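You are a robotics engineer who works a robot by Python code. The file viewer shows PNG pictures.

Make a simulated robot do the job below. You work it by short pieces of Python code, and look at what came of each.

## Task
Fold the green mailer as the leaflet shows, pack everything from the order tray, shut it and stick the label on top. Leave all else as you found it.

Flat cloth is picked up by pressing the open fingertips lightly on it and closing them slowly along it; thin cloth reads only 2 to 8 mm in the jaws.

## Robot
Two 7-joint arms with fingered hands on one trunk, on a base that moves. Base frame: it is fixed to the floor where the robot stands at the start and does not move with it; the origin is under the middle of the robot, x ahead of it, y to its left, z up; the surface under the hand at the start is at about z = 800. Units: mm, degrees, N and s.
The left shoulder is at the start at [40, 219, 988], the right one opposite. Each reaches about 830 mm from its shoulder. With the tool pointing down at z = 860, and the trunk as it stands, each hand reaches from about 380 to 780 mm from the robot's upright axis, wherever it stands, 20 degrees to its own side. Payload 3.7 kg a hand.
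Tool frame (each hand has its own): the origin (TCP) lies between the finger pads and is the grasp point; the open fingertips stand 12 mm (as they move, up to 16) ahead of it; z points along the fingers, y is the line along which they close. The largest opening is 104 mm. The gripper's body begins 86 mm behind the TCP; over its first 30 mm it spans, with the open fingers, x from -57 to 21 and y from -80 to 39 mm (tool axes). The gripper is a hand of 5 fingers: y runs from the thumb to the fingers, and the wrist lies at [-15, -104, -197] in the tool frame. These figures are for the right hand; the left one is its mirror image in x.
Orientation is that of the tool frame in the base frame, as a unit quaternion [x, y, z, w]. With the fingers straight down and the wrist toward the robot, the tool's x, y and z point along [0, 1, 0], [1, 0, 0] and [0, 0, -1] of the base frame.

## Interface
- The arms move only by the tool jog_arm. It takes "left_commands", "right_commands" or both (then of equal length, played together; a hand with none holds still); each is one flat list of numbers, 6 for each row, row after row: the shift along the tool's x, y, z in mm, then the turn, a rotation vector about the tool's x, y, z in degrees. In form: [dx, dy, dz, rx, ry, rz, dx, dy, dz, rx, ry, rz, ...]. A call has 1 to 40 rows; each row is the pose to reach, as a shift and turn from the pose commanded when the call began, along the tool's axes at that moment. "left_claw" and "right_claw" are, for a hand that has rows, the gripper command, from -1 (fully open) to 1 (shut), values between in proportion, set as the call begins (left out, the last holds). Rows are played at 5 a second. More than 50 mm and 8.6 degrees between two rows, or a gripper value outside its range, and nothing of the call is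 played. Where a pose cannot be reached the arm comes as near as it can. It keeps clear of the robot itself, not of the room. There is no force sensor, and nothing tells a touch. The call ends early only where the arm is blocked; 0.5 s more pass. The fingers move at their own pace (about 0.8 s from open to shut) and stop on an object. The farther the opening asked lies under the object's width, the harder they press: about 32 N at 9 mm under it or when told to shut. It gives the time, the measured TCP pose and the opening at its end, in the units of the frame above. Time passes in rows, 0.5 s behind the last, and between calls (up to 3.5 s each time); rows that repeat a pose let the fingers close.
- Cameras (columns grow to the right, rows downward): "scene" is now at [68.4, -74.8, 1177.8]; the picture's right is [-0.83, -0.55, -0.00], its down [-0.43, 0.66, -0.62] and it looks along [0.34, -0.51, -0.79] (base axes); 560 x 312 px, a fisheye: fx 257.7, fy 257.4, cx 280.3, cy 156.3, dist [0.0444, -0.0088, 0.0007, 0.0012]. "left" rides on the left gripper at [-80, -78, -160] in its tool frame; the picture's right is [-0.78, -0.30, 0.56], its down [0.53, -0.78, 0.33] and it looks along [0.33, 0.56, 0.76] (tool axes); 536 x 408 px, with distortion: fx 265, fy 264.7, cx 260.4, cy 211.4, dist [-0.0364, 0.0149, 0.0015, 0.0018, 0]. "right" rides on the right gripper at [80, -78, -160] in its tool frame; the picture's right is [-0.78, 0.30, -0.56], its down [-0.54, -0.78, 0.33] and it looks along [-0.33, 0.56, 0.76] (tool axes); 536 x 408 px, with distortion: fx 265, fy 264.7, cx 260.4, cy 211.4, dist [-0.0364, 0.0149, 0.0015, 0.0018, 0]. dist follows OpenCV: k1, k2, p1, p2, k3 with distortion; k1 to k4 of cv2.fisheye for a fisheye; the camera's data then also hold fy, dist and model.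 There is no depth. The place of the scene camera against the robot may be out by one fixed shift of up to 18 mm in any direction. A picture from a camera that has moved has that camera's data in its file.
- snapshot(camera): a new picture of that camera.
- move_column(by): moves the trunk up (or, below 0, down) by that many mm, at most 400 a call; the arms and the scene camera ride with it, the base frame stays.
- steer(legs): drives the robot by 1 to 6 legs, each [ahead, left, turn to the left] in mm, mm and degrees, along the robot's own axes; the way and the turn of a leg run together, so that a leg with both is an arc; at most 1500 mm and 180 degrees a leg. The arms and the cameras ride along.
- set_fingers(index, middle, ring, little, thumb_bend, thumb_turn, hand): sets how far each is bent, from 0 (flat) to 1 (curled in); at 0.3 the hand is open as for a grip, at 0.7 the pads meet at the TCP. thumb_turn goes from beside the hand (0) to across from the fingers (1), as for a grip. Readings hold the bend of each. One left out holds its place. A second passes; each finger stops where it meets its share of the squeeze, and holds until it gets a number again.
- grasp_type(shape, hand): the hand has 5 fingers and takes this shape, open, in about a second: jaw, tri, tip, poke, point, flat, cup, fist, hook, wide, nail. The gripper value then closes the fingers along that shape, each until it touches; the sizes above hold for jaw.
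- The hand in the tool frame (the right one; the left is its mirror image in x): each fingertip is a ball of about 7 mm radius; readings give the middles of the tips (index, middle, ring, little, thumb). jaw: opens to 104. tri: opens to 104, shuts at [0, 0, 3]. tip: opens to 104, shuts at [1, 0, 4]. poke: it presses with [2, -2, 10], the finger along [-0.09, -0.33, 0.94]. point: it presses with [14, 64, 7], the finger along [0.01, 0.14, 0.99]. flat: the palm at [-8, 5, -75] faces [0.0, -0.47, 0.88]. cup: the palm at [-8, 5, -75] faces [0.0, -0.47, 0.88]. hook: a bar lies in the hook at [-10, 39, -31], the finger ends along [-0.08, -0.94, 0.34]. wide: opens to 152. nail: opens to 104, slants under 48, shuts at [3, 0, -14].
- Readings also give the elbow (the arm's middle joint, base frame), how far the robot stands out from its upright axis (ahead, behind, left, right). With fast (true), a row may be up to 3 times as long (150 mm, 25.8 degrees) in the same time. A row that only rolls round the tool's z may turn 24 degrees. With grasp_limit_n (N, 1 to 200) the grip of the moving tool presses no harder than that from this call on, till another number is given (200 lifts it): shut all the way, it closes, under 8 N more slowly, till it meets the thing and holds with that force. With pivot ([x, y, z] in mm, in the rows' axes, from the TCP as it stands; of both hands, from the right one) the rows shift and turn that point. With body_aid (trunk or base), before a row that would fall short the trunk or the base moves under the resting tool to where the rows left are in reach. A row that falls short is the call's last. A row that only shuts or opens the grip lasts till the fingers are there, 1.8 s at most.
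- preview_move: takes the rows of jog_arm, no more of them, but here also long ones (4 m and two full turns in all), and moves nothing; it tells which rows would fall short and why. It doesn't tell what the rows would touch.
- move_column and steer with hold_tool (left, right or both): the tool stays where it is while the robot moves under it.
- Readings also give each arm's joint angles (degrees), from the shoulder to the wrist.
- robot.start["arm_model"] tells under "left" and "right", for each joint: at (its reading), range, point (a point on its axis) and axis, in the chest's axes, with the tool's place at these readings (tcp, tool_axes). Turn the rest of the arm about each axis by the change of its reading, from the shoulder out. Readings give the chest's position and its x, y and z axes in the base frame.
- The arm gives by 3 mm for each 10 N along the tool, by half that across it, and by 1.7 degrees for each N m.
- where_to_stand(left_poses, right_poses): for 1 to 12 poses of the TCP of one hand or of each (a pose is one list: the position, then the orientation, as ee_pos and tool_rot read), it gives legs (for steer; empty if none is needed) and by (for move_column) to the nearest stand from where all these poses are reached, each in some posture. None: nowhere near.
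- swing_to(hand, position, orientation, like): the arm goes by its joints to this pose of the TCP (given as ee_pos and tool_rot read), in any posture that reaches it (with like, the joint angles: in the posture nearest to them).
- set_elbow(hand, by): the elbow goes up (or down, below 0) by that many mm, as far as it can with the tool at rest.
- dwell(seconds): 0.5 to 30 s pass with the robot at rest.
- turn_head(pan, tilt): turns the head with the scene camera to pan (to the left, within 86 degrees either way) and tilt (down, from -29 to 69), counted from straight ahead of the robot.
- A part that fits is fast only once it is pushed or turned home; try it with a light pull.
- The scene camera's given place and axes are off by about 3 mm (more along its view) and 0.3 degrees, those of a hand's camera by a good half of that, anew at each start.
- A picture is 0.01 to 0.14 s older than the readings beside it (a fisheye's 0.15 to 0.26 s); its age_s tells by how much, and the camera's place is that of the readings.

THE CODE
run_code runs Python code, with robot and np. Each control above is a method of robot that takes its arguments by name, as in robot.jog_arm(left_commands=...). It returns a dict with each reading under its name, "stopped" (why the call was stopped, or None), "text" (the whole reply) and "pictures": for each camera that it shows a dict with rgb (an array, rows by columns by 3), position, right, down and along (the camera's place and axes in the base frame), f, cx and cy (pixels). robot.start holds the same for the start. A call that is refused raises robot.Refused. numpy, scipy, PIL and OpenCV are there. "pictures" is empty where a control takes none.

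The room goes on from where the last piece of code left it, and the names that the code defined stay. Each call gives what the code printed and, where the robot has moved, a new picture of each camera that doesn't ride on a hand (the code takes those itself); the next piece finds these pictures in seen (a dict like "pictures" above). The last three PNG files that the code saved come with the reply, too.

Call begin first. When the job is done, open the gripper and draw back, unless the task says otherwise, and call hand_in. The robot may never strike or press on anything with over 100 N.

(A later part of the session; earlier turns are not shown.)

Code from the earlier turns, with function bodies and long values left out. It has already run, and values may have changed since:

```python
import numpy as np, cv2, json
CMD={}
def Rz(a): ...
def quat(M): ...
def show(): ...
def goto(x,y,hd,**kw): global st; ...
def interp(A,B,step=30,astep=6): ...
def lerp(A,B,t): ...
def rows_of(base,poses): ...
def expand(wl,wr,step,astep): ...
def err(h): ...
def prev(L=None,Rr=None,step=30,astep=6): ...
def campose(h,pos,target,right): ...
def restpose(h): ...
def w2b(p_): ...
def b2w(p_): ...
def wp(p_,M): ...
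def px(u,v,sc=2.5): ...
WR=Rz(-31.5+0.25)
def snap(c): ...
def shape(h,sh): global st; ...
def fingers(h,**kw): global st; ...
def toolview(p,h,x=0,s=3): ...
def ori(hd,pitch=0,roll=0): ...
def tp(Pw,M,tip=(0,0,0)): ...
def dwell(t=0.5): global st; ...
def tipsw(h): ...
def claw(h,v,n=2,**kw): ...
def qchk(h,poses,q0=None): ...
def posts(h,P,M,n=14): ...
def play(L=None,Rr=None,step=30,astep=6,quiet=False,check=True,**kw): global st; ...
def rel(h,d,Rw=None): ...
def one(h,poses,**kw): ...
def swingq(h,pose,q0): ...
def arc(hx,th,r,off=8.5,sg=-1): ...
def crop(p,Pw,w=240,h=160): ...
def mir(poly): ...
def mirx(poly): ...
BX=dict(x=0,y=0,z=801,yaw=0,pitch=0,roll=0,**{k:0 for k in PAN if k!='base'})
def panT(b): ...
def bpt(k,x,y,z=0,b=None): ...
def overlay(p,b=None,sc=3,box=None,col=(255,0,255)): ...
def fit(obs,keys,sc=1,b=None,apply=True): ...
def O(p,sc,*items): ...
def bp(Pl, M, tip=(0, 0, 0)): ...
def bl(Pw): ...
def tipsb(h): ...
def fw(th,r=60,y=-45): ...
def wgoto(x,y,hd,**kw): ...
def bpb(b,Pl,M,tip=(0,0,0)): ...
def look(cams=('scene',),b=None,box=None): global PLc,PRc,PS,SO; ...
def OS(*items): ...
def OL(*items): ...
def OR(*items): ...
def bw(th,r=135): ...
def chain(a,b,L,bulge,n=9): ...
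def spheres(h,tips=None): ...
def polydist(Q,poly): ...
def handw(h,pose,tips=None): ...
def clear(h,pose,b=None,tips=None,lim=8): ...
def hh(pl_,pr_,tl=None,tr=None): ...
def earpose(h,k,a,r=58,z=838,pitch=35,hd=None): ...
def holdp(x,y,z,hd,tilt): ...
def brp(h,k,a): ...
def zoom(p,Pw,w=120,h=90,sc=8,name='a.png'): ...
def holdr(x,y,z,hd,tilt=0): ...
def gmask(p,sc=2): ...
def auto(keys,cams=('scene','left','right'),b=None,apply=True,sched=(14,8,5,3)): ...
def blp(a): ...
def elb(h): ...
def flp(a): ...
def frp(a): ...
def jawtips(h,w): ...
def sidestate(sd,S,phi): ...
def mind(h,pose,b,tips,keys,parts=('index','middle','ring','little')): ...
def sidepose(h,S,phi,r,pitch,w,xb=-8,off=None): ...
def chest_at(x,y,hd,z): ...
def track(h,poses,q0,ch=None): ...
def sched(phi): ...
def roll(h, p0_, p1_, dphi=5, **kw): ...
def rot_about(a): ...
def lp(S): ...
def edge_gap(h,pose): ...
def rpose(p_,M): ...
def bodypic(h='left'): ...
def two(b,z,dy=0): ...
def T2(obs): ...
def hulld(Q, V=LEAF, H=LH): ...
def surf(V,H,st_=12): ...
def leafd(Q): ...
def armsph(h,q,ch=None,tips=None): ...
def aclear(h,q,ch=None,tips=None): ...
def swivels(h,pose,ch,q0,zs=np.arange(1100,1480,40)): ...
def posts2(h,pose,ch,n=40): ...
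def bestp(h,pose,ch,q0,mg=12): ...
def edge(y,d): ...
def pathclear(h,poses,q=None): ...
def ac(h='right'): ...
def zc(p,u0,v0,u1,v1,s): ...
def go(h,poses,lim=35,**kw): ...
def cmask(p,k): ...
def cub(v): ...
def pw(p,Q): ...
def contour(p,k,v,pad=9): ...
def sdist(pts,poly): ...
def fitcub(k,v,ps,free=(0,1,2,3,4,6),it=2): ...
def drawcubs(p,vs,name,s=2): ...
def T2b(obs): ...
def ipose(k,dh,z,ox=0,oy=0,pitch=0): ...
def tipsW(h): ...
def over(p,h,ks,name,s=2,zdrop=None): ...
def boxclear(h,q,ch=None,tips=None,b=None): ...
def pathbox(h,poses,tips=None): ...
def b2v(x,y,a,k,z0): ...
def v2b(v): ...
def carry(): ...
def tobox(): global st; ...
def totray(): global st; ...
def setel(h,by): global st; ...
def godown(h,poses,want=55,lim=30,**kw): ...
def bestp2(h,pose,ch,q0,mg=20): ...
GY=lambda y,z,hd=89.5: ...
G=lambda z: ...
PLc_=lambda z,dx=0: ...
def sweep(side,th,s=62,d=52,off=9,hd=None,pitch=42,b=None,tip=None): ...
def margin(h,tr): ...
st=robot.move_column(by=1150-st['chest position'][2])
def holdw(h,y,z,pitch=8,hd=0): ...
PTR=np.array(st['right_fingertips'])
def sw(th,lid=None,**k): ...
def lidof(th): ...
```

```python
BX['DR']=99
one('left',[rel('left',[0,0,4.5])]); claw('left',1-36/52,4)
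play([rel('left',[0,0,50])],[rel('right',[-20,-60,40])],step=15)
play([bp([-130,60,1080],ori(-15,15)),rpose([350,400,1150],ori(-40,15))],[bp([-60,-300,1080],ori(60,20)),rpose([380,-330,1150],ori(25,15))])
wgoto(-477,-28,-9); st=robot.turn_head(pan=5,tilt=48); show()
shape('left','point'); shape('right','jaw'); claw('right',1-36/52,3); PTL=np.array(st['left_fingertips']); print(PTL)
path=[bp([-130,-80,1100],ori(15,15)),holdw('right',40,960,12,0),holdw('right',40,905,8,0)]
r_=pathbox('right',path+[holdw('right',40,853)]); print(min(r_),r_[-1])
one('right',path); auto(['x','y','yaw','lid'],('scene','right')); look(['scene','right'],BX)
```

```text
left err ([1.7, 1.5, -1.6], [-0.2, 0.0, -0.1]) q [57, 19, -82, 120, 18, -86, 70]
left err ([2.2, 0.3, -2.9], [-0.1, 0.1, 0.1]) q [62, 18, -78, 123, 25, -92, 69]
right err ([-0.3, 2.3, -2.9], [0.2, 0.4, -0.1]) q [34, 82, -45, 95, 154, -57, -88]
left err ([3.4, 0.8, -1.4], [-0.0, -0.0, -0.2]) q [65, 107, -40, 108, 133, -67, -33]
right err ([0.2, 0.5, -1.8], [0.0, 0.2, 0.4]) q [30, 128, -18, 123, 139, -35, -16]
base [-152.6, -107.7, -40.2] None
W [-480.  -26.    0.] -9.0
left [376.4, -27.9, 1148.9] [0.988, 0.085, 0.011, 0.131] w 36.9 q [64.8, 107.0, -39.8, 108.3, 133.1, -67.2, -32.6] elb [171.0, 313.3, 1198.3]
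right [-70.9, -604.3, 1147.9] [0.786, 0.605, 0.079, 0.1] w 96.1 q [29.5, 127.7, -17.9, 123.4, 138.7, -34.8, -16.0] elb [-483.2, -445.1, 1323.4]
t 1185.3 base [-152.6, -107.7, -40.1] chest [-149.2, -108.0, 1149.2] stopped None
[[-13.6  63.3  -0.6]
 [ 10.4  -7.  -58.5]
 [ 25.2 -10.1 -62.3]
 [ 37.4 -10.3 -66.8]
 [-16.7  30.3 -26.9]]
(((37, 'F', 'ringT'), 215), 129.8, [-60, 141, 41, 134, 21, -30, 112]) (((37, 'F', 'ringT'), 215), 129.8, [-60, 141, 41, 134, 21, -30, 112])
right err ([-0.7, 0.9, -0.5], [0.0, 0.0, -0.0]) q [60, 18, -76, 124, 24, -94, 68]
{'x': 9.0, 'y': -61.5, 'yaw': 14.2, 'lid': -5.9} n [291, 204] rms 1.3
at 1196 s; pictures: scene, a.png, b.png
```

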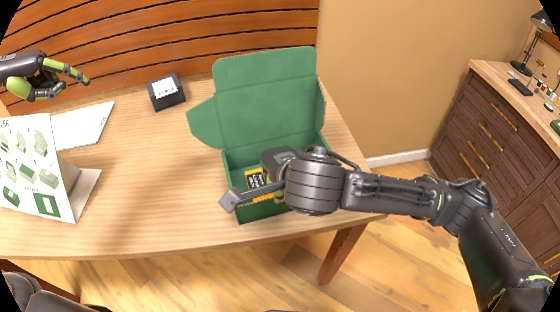

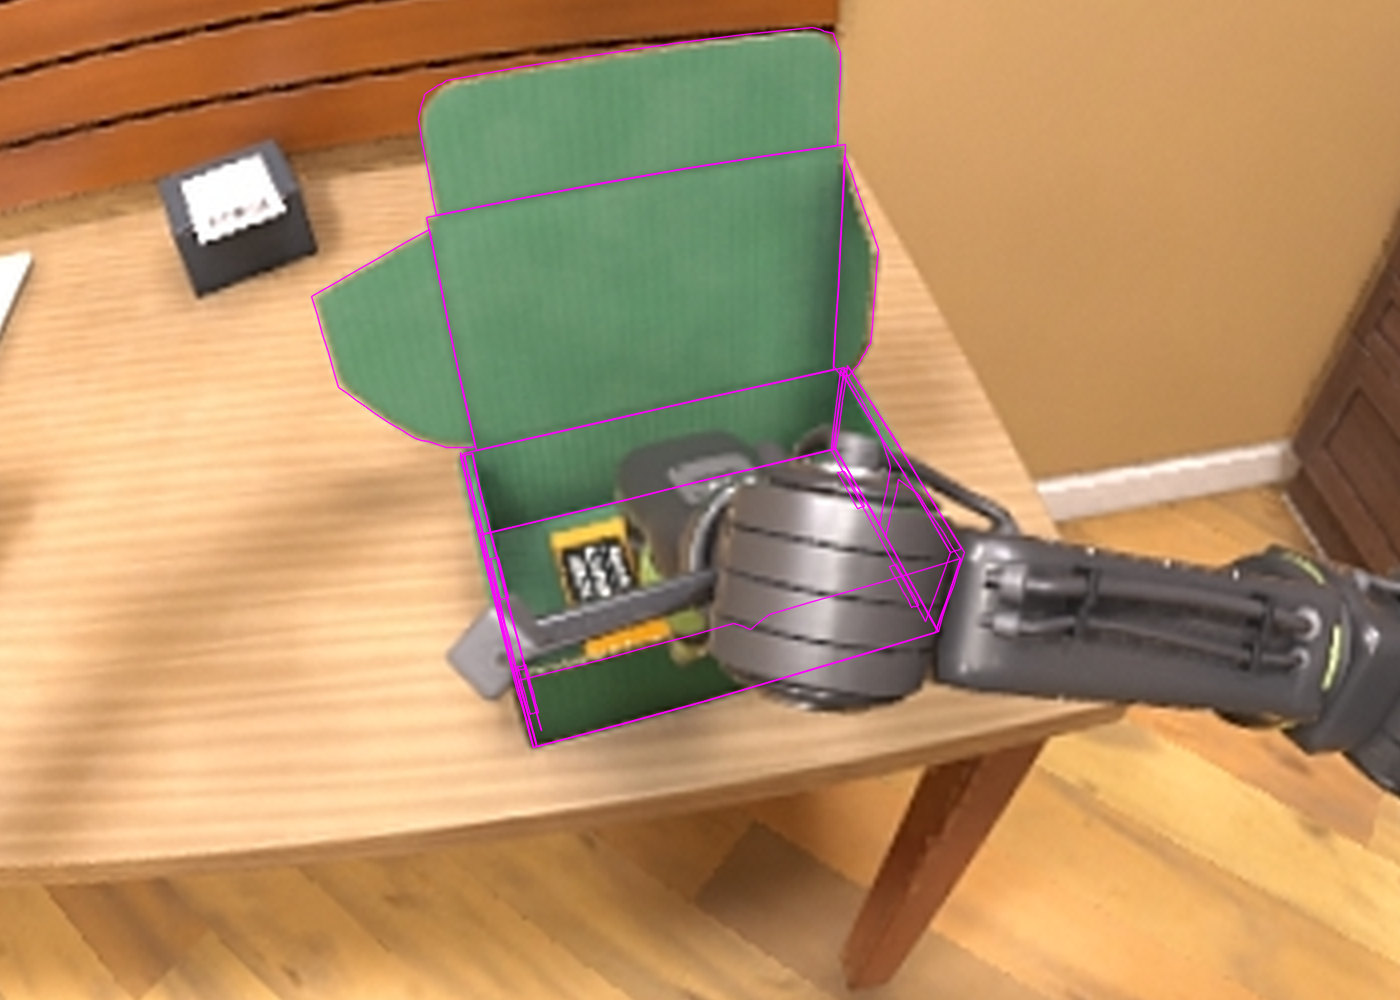

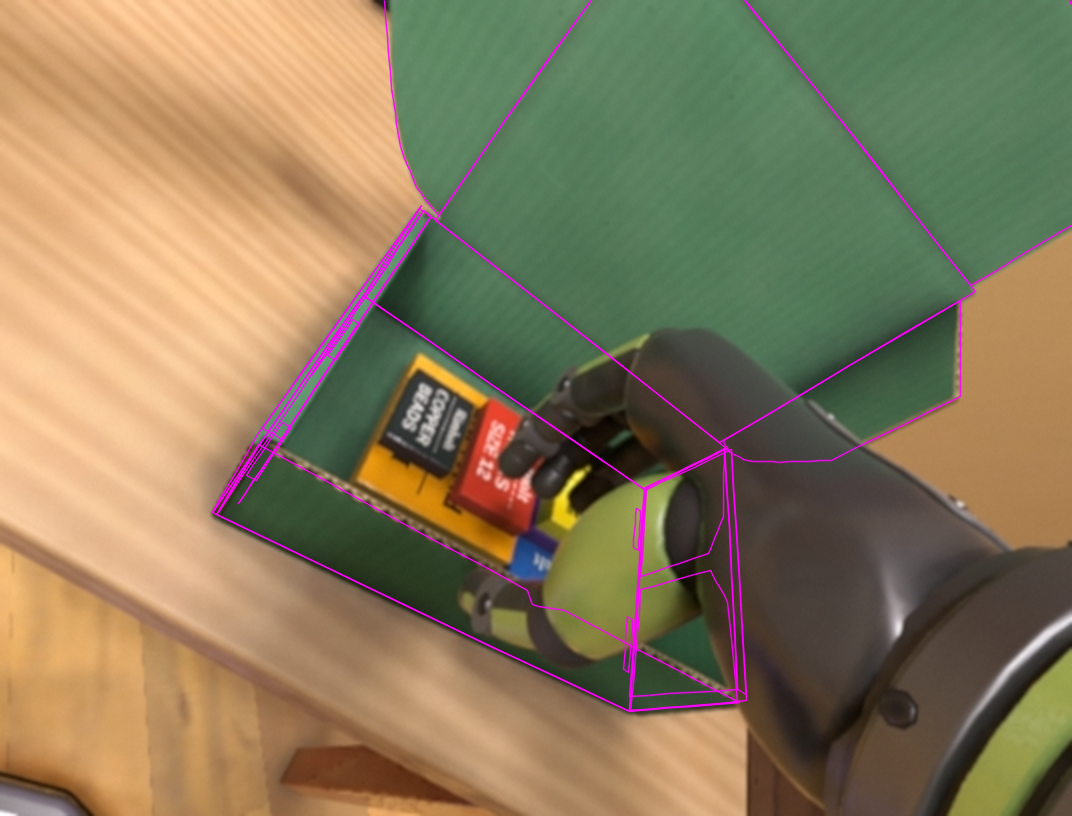

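```python
one('right',[holdw('right',40,885),holdw('right',40,855)],step=12)
claw('right',1,6,grasp_limit_n=25); print(st['right_width'],st['right_fingertips'],err('right'))
one('right',[holdw('right',40,850.5)])
auto(['x','y','yaw','lid'],('scene','right'))
def sw(th,lid=None,**k): return sweep('L',th,pitch=32,b=dict(BX,lid=lidof(th) if lid is None else lid),**k)[0]
P0=sw(0,lid=BX['lid'],off=32); Pa=(P0[0]+WR@np.array([0,70,60]),P0[1])
r_=pathbox('left',[Pa,P0],PTL); print(min(r_),r_[-1]); r_=pathclear('left',expand([Pa,P0]+[sw(t) for t in range(0,150,10)],None,30,6)['left']); print(min(r_),max(x[3] for x in r_))
prev([Pa,P0]+[sw(t) for t in range(0,150,10)],None)
```

```text
right err ([-2.5, -0.0, 0.2], [0.1, 0.3, -0.1]) q [54, 20, -80, 123, 17, -88, 68]
0.0 [[6.5, 4.6, 4.4], [-11.2, 5.8, 3.7], [-27.6, 4.5, 0.1], [-42.5, 5.9, -11.6], [0.7, -6.5, 3.1]] ([-2.5, 0.3, 0.5], [0.1, 0.3, 0.3])
right err ([-2.2, 0.2, 4.6], [-0.0, 0.1, 0.3]) q [55, 20, -81, 123, 18, -87, 69]
{'x': 8.9, 'y': -64.9, 'yaw': 12.8, 'lid': -6.3} n [266, 166] rms 1.44
(((23, 'DL', 'indexT'), 179), 0.0, [60, 46, -53, 46, 134, -88, -93]) (((23, 'DL', 'indexT'), 179), 0.0, [60, 46, -53, 46, 134, -88, -93])
(3, 'fore', 376, 0.0, [64, 59, -51, 54, 136, -91, -84]) 0.3
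every row is in reach
left fingertips at the last pose, as now bent (base frame): [[316.0, -330.0, 943.0], [338.0, -239.0, 955.0], [353.0, -234.0, 957.0], [365.0, -231.0, 961.0], [312.0, -288.0, 948.0]]
at 1200 s; pictures: scene
```

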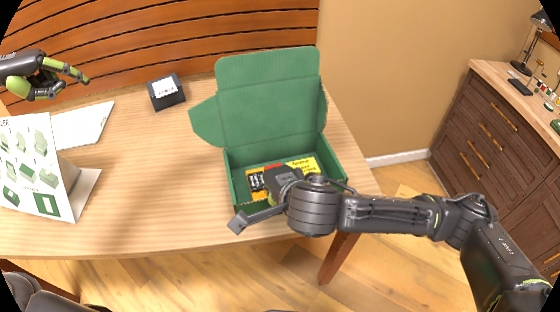

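```python
ac('left')
for pit in (32,22,14):
    def sw(th,lid=None,**k): return sweep('L',th,pitch=pit,b=dict(BX,lid=lidof(th) if lid is None else lid),**k)[0]
    P0=sw(0,lid=BX['lid'],off=26); Y=WR@Rz(BX['yaw']); Pa=(P0[0]+Y@np.array([0,32,5]),P0[1]); Pb=(P0[0]+Y@np.array([-100,36,20]),P0[1])
    r_=pathclear('left',expand([Pb,Pa,P0]+[sw(t) for t in range(0,150,10)],None,30,6)['left']); print(pit,min(r_),max(x[3] for x in r_),[x[0] for x in r_])
    r_=pathbox('left',[Pb,Pa,P0],PTL); print('   ',min(r_))
    for th in (0,60,145):
        ps,b=sweep('L',th,pitch=pit); print('   ',th,clear('left',ps,b,PTL,lim=14))
```

```text
left (('leaf', 'little', 200), ('wall', 'little', 559)) elbow [-422.  500. 1194.]
32 (30, 'fore', 385, 0.0, [61, 58, -65, 59, 147, -82, -95]) 0.3 [194, 178, 161, 137, 105, 78, 57, 46, 48, 39, 34, 30, 31, 44, 57, 56, 57, 57, 60, 67, 74, 84, 95, 107, 119, 130, 140, 149, 157, 163, 168]
    (((7, 'DL', 'indexT'), 206), 0.0, [61, 58, -65, 59, 147, -82, -95])
    0 DL/indexT:0 DL/index:1
    60 DL/indexT:0 DL/index:6
    145 DL/indexT:0 DL/index:7
22 (43, 'fore', 363, 0.0, [66, 53, -60, 55, 132, -86, -88]) 0.1 [195, 183, 167, 150, 123, 99, 80, 69, 68, 57, 49, 44, 43, 56, 68, 68, 71, 72, 77, 84, 92, 102, 113, 124, 135, 145, 155, 162, 168, 172, 174]
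    (((7, 'DL', 'indexT'), 195), 0.0, [62, 59, -60, 65, 133, -82, -85])
    0 DL/indexT:0 DL/index:1
    60 DL/indexT:0 DL/index:5
    145 DL/indexT:0 DL/index:5
14 (60, 'fore', 366, 0.0, [66, 53, -57, 60, 121, -87, -81]) 0.0 [196, 186, 173, 162, 138, 118, 103, 94, 90, 78, 69, 62, 60, 71, 81, 83, 88, 89, 93, 100, 109, 118, 128, 139, 149, 157, 164, 170, 173, 176, 176]
    (((7, 'DL', 'indexT'), 187), 0.0, [63, 58, -56, 70, 123, -83, -78])
    0 DL/index:0 DL/indexT:0
    60 DL/indexT:0 DL/index:4
    145 DL/indexT:0 DL/index:5
at 1200 s; pictures: none, as the robot has not moved
```

```python
pit=16
def sw(th,lid=None,**k): return sweep('L',th,pitch=pit,b=dict(BX,lid=lidof(th) if lid is None else lid),**k)[0]
P0=sw(0,lid=BX['lid'],off=26); Pa=(P0[0]+Y@np.array([0,40,5]),P0[1]); Pb=(P0[0]+Y@np.array([-100,42,20]),P0[1]); Pc=(P0[0]+Y@np.array([-45,42,12]),P0[1])
go('left',[Pb]); go('left',[Pc]); go('left',[Pa],lim=30); go('left',[P0],lim=30,step=15)
auto(['x','y','yaw','lid']); look(['scene','left','right'],BX); PTL=np.array(st['left_fingertips']); print(PTL[0])
```

```text
left err ([1.5, 0.4, -0.5], [0.1, 0.0, 0.3]) q [56, 73, -55, 92, 130, -73, -74]
left (('leaf', 'fore', 78), ('wall', 'fore', 466)) elbow [-262.  462. 1098.]
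left err ([0.1, -0.4, -0.7], [0.1, 0.3, -0.3]) q [61, 63, -57, 75, 128, -81, -79]
left (('leaf', 'fore', 55), ('wall', 'fore', 410)) elbow [-218.  437. 1082.]
left err ([1.5, 0.7, 0.4], [0.1, 0.1, -0.1]) q [66, 54, -57, 58, 124, -88, -84]
left (('leaf', 'fore', 47), ('wall', 'fore', 365)) elbow [-185.  402. 1079.]
left err ([1.2, -0.7, 0.1], [0.3, 0.1, -0.3]) q [66, 50, -57, 59, 122, -84, -81]
left (('leaf', 'fore', 77), ('wall', 'fore', 361)) elbow [-168.  384. 1069.]
{'x': 9.6, 'y': -65.1, 'yaw': 12.7, 'lid': -5.5} n [267, 388, 158] rms 1.23
[-13.6  63.3  -0.6]
at 1206 s; pictures: scene, a.png, b.png, c.png
```

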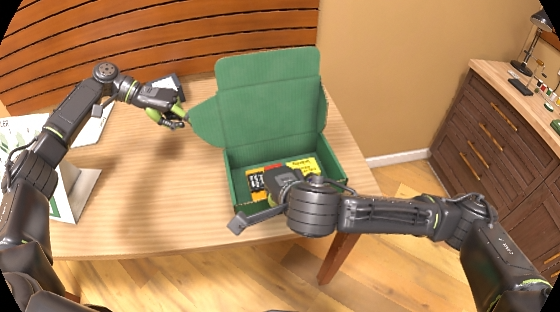

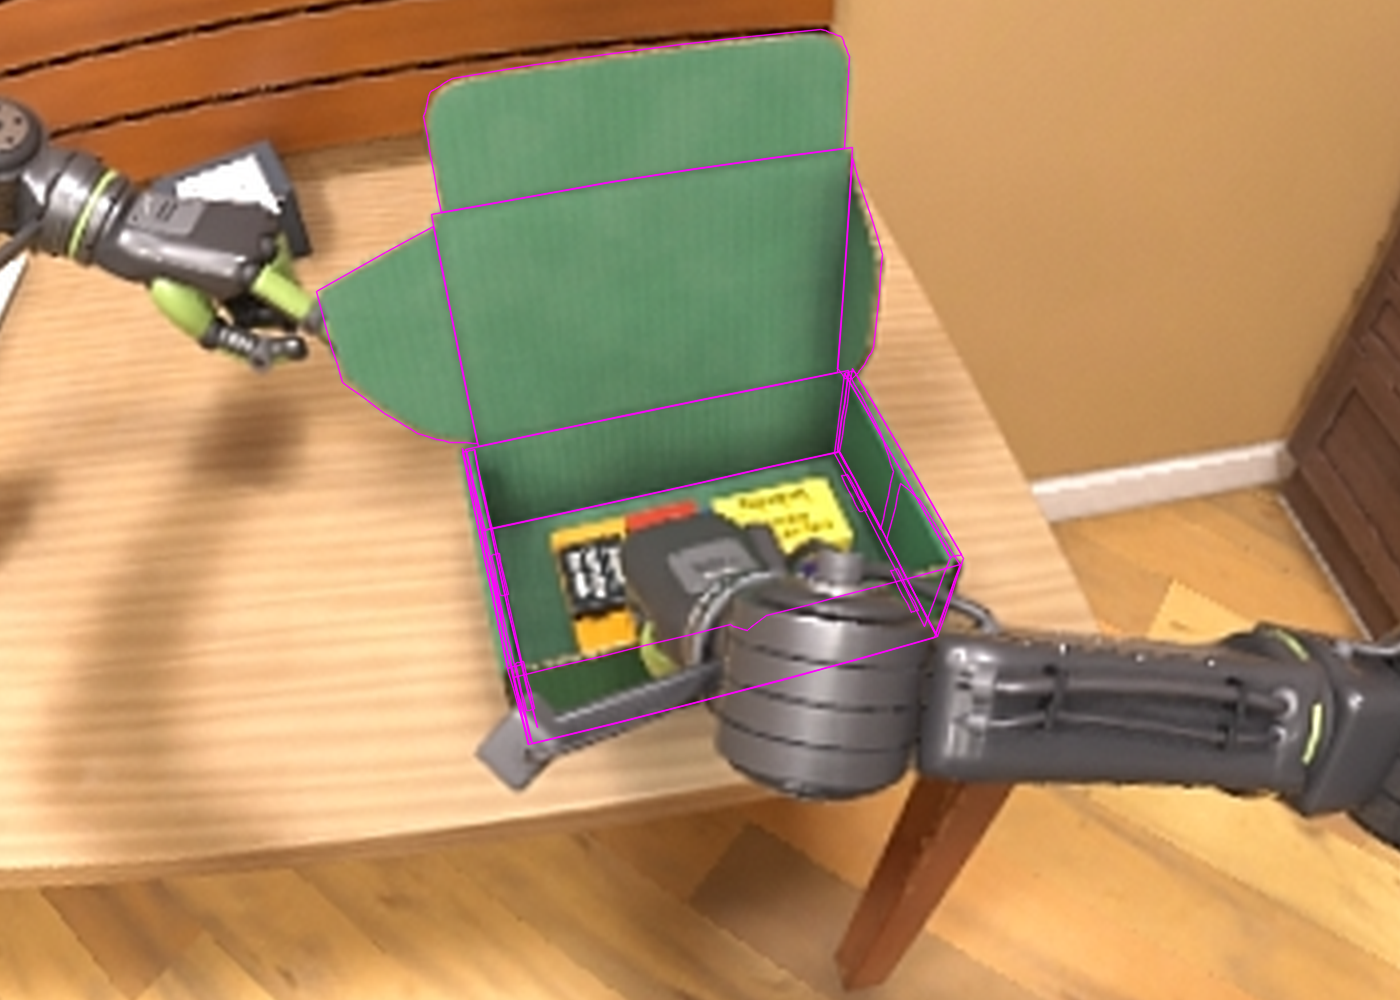

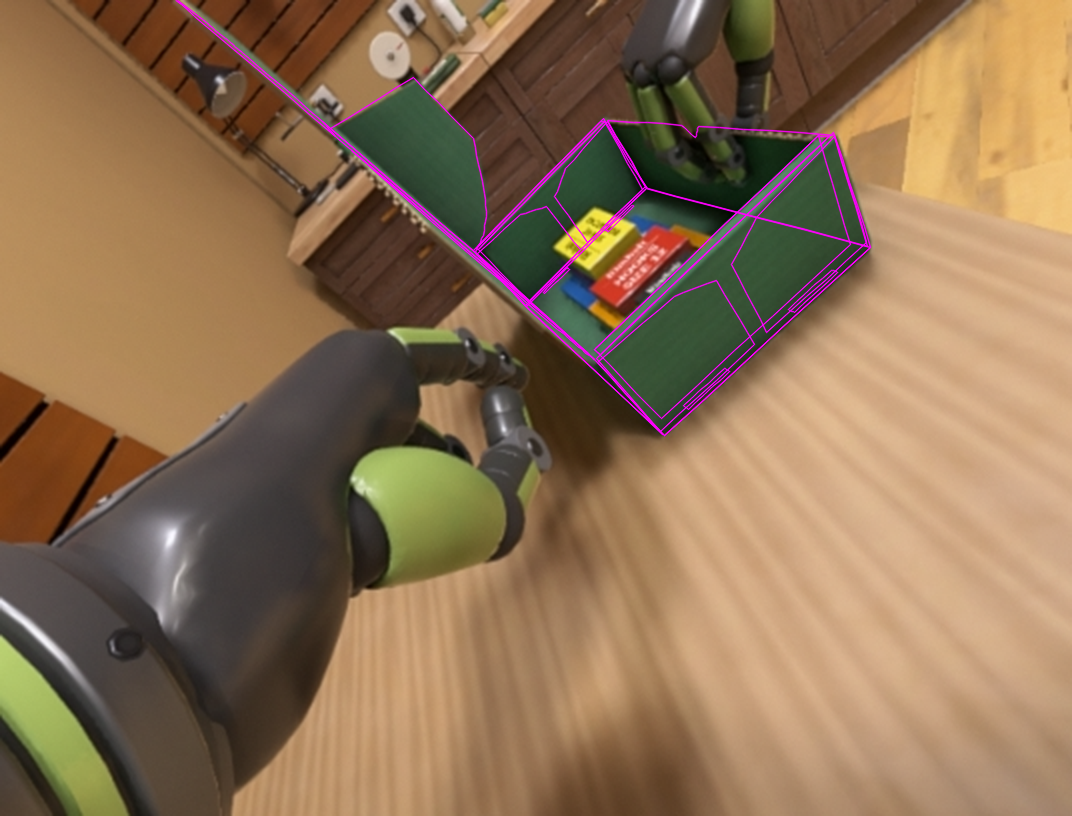

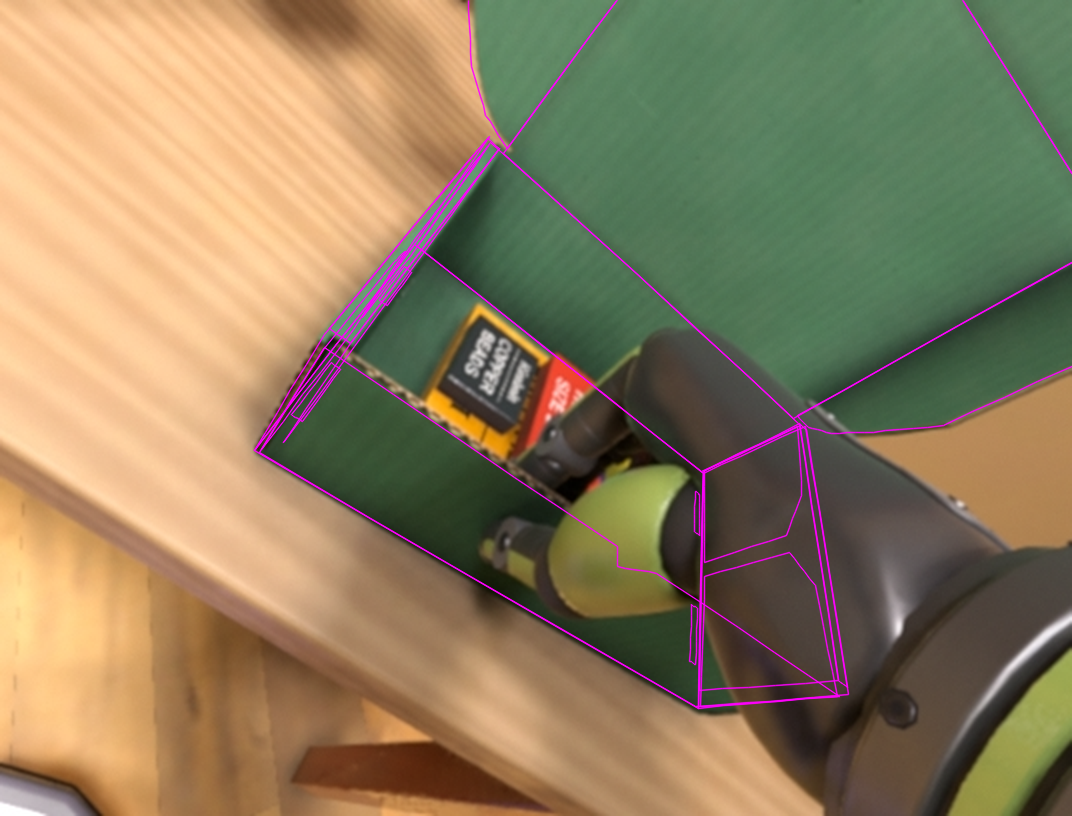

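```python
def lidof(th): return np.interp(th,[0,25,55,94,122,145],[-5,9,11,4,1,-6])
one('left',[sw(0,off=14)],step=12); one('left',[sw(t) for t in range(0,31,3)],step=8)
BX.update(DL=27,lid=9); auto(['x','y','yaw','lid','DL'])
one('left',[sw(t) for t in range(35,61,5)],step=8)
BX.update(DL=57); auto(['x','y','yaw','lid','DL'])
one('left',[sw(t) for t in range(65,101,5)],step=8)
BX.update(DL=96,lid=4); auto(['x','y','yaw','lid','DL']); look(['scene','left','right'],BX); print(st['left_fingertips'][0],err('right'))
```

```text
left err ([1.4, 0.4, 0.5], [0.1, -0.1, -0.0]) q [64, 53, -57, 64, 122, -82, -79]
left err ([0.8, 0.0, 0.1], [-0.1, 0.3, -0.1]) q [57, 66, -58, 88, 125, -65, -68]
{'x': 9.3, 'y': -65.4, 'yaw': 12.5, 'lid': 11.9, 'DL': 24.0} n [244, 260, 156] rms 1.21
left err ([-0.1, 1.1, -1.2], [0.2, 0.0, 0.1]) q [54, 72, -59, 102, 120, -52, -57]
{'x': 9.4, 'y': -65.2, 'yaw': 12.5, 'lid': 11.7, 'DL': 61.2} n [238, 213, 155] rms 1.23
left err ([0.3, 0.7, 0.2], [-0.1, 0.1, -0.3]) q [55, 73, -62, 113, 105, -41, -34]
{'x': 9.4, 'y': -68.9, 'yaw': 10.2, 'lid': 5.0, 'DL': 98.5} n [258, 219, 171] rms 1.46
[-13.1, 64.2, 0.1] ([-0.4, -0.1, 3.4], [0.1, 0.0, 0.1])
at 1213 s; pictures: scene, a.png, b.png, c.png
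```

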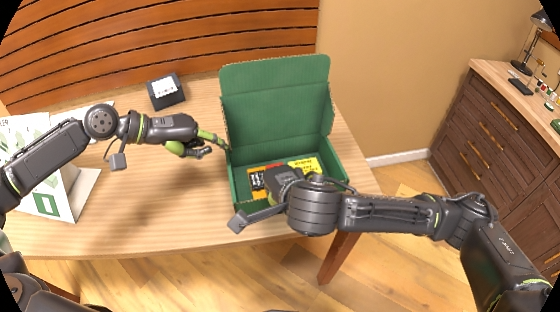

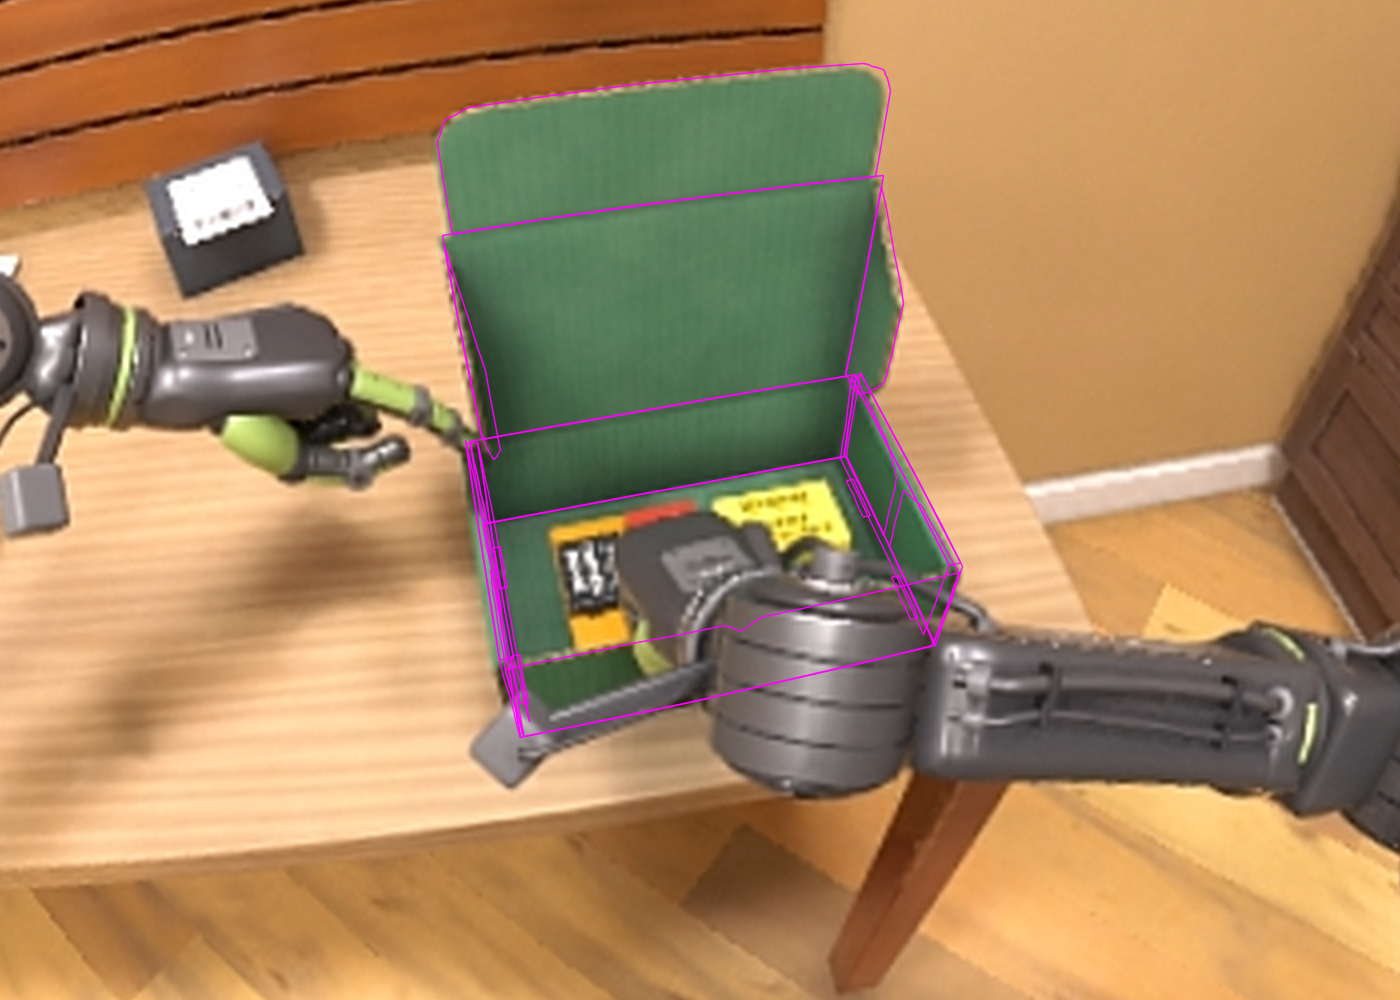

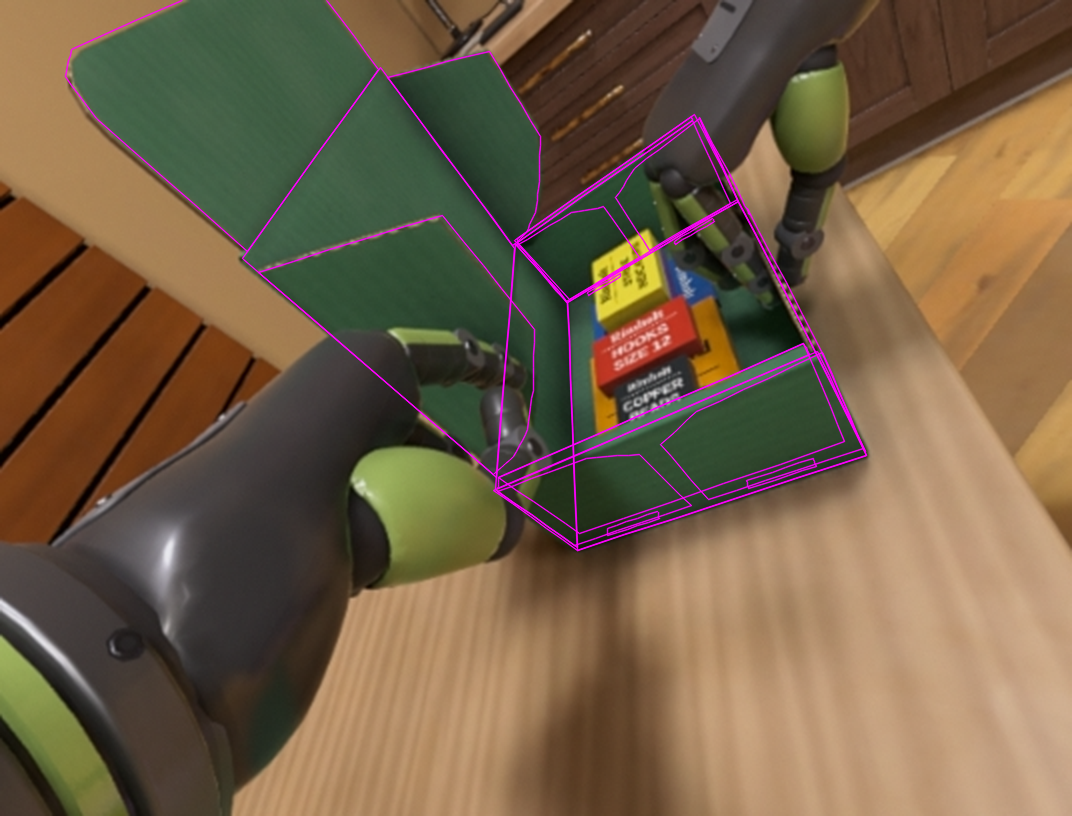

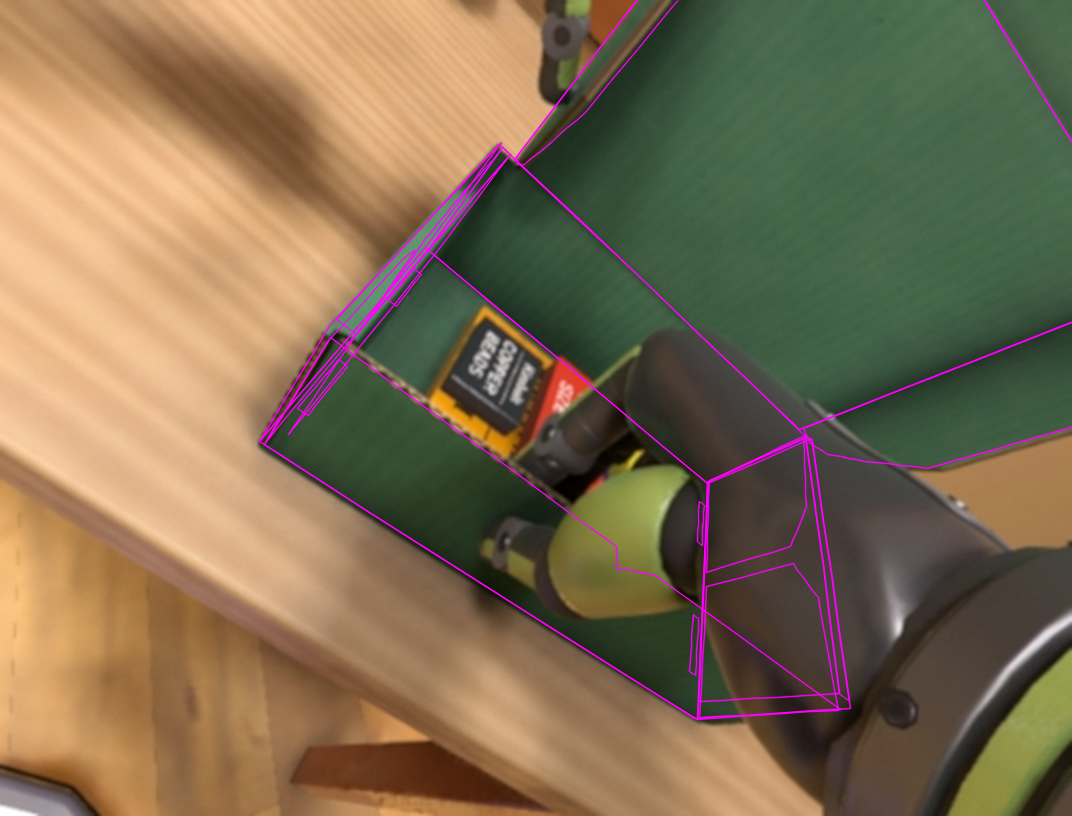

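```python
one('right',[rel('right',[0,0,-1.5])])
one('left',[sw(t) for t in range(103,126,5)],step=8)
BX.update(DL=121,lid=1); auto(['x','y','yaw','lid','DL'])
one('left',[sw(t) for t in (128,133,138,142)],step=8)
BX.update(DL=139,lid=-5); auto(['x','y','yaw','lid','DL']); look(['scene','left','right'],BX); print(st['left_fingertips'][0],err('right'))
```

```text
right err ([-0.5, -0.1, 4.7], [0.1, -0.1, 0.1]) q [55, 20, -81, 123, 18, -88, 69]
left err ([-1.0, 0.8, -1.0], [-0.1, 0.2, -0.4]) q [59, 69, -66, 113, 96, -39, -22]
{'x': 9.5, 'y': -68.0, 'yaw': 10.5, 'lid': 2.2, 'DL': 121.0} n [255, 183, 167] rms 1.3
left err ([1.4, -0.2, -0.2], [-0.2, -0.1, -0.2]) q [61, 67, -67, 114, 85, -38, -9]
{'x': 9.7, 'y': -68.9, 'yaw': 9.9, 'lid': -8.7, 'DL': 139.0} n [258, 205, 180] rms 1.33
[-13.8, 62.2, 0.2] ([-0.2, -0.1, 4.6], [0.1, -0.1, 0.1])
at 1216 s; pictures: scene, a.png, b.png, c.png
```

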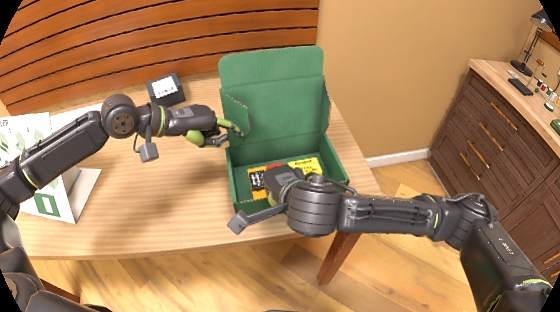

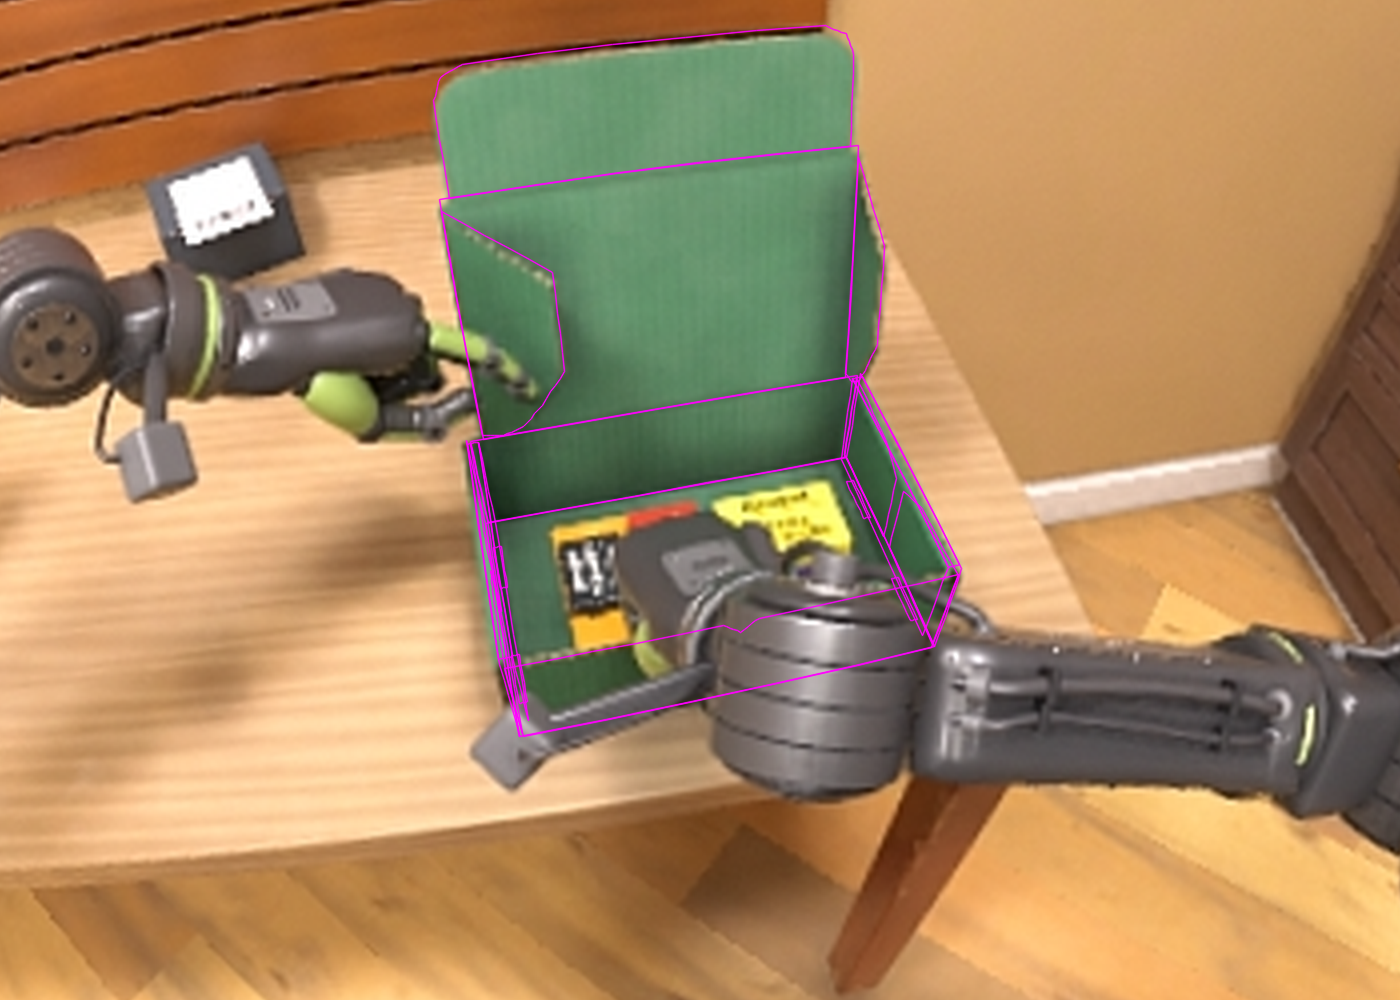

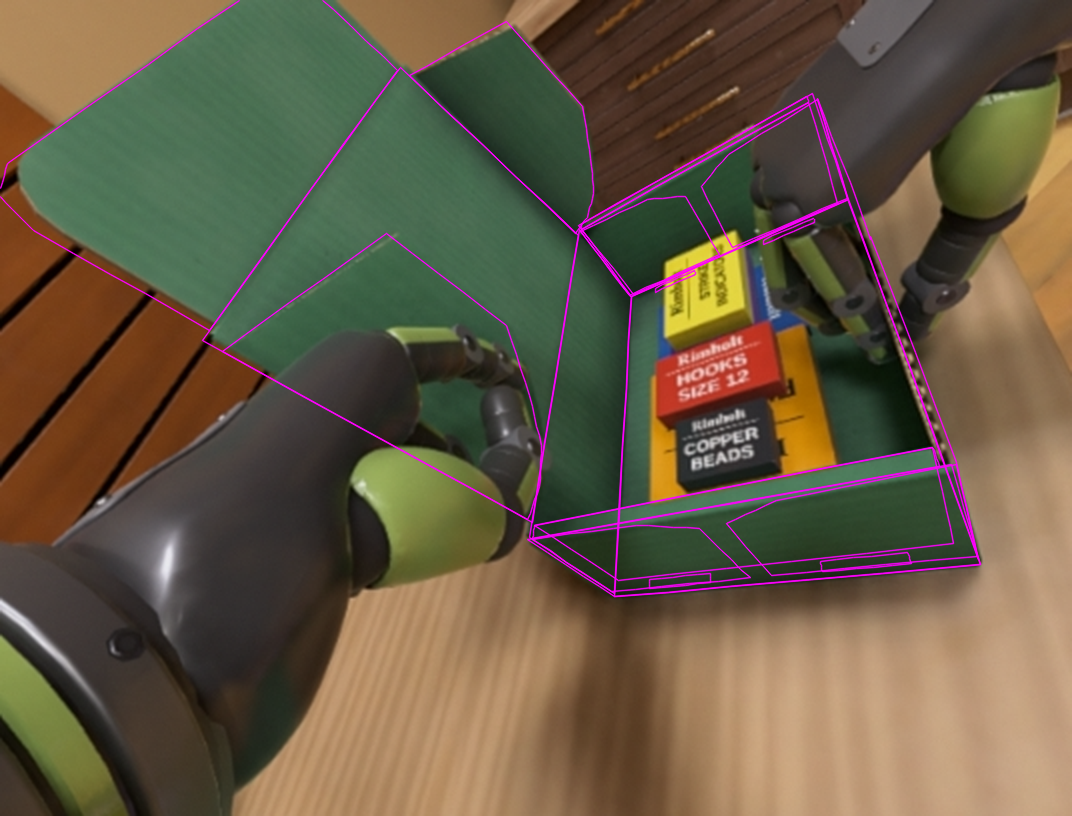

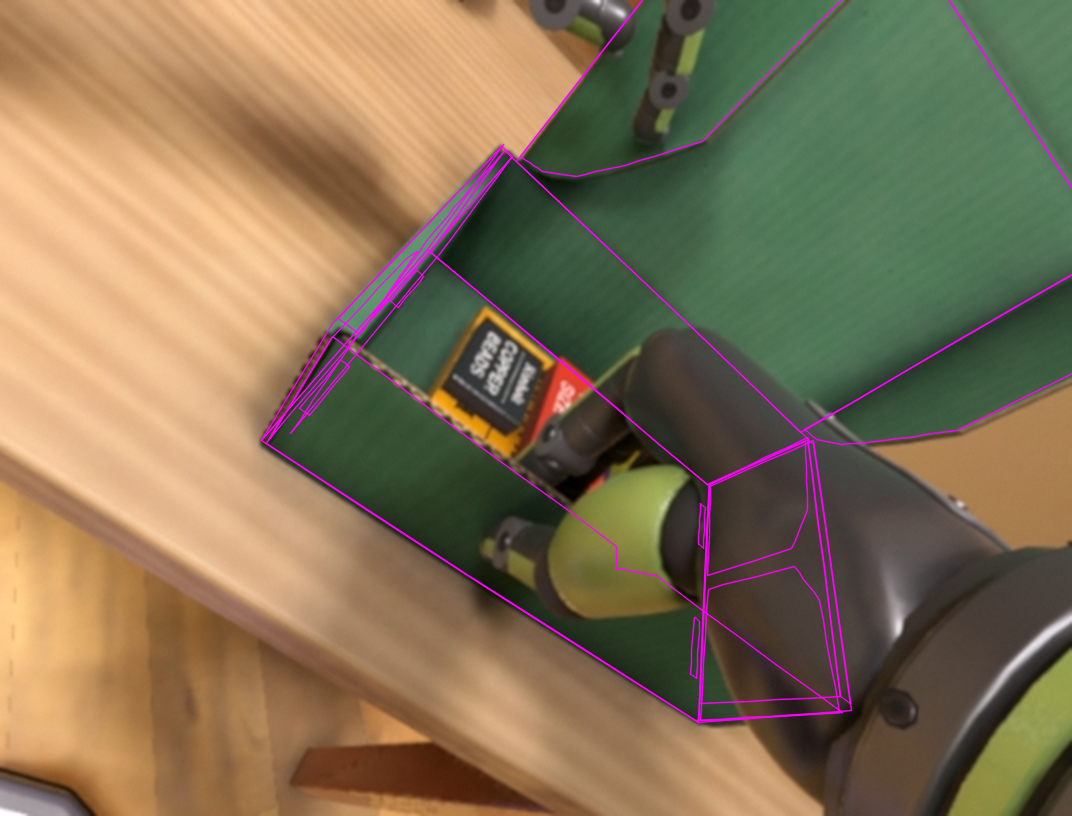

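```python
one('left',[sw(144,lid=-7,d=53.5)],step=5)
one('left',[sw(t) for t in range(135,74,-10)],step=10); go('left',[sw(75,off=40)]); dwell(2)
BX.update(DL=98,lid=-5); auto(['x','y','yaw','lid','DL','DR']); look(['scene','left','right'],BX)
```

```text
left err ([-0.4, 1.6, -0.7], [-0.2, -0.1, -0.1]) q [61, 66, -67, 113, 85, -39, -9]
left err ([-0.3, -0.0, -1.6], [-0.1, -0.0, -0.1]) q [55, 70, -60, 103, 118, -50, -53]
left err ([1.3, 1.2, 0.9], [-0.0, -0.0, 0.1]) q [53, 73, -58, 100, 122, -53, -58]
left (('leaf', 'fore', 111), ('wall', 'palm', 488)) elbow [-262.  466. 1092.]
{'x': 9.2, 'y': -68.6, 'yaw': 10.1, 'lid': -7.7, 'DL': 101.1, 'DR': 101.8} n [275, 251, 187] rms 1.3
at 1222 s; pictures: scene, a.png, b.png, c.png
```

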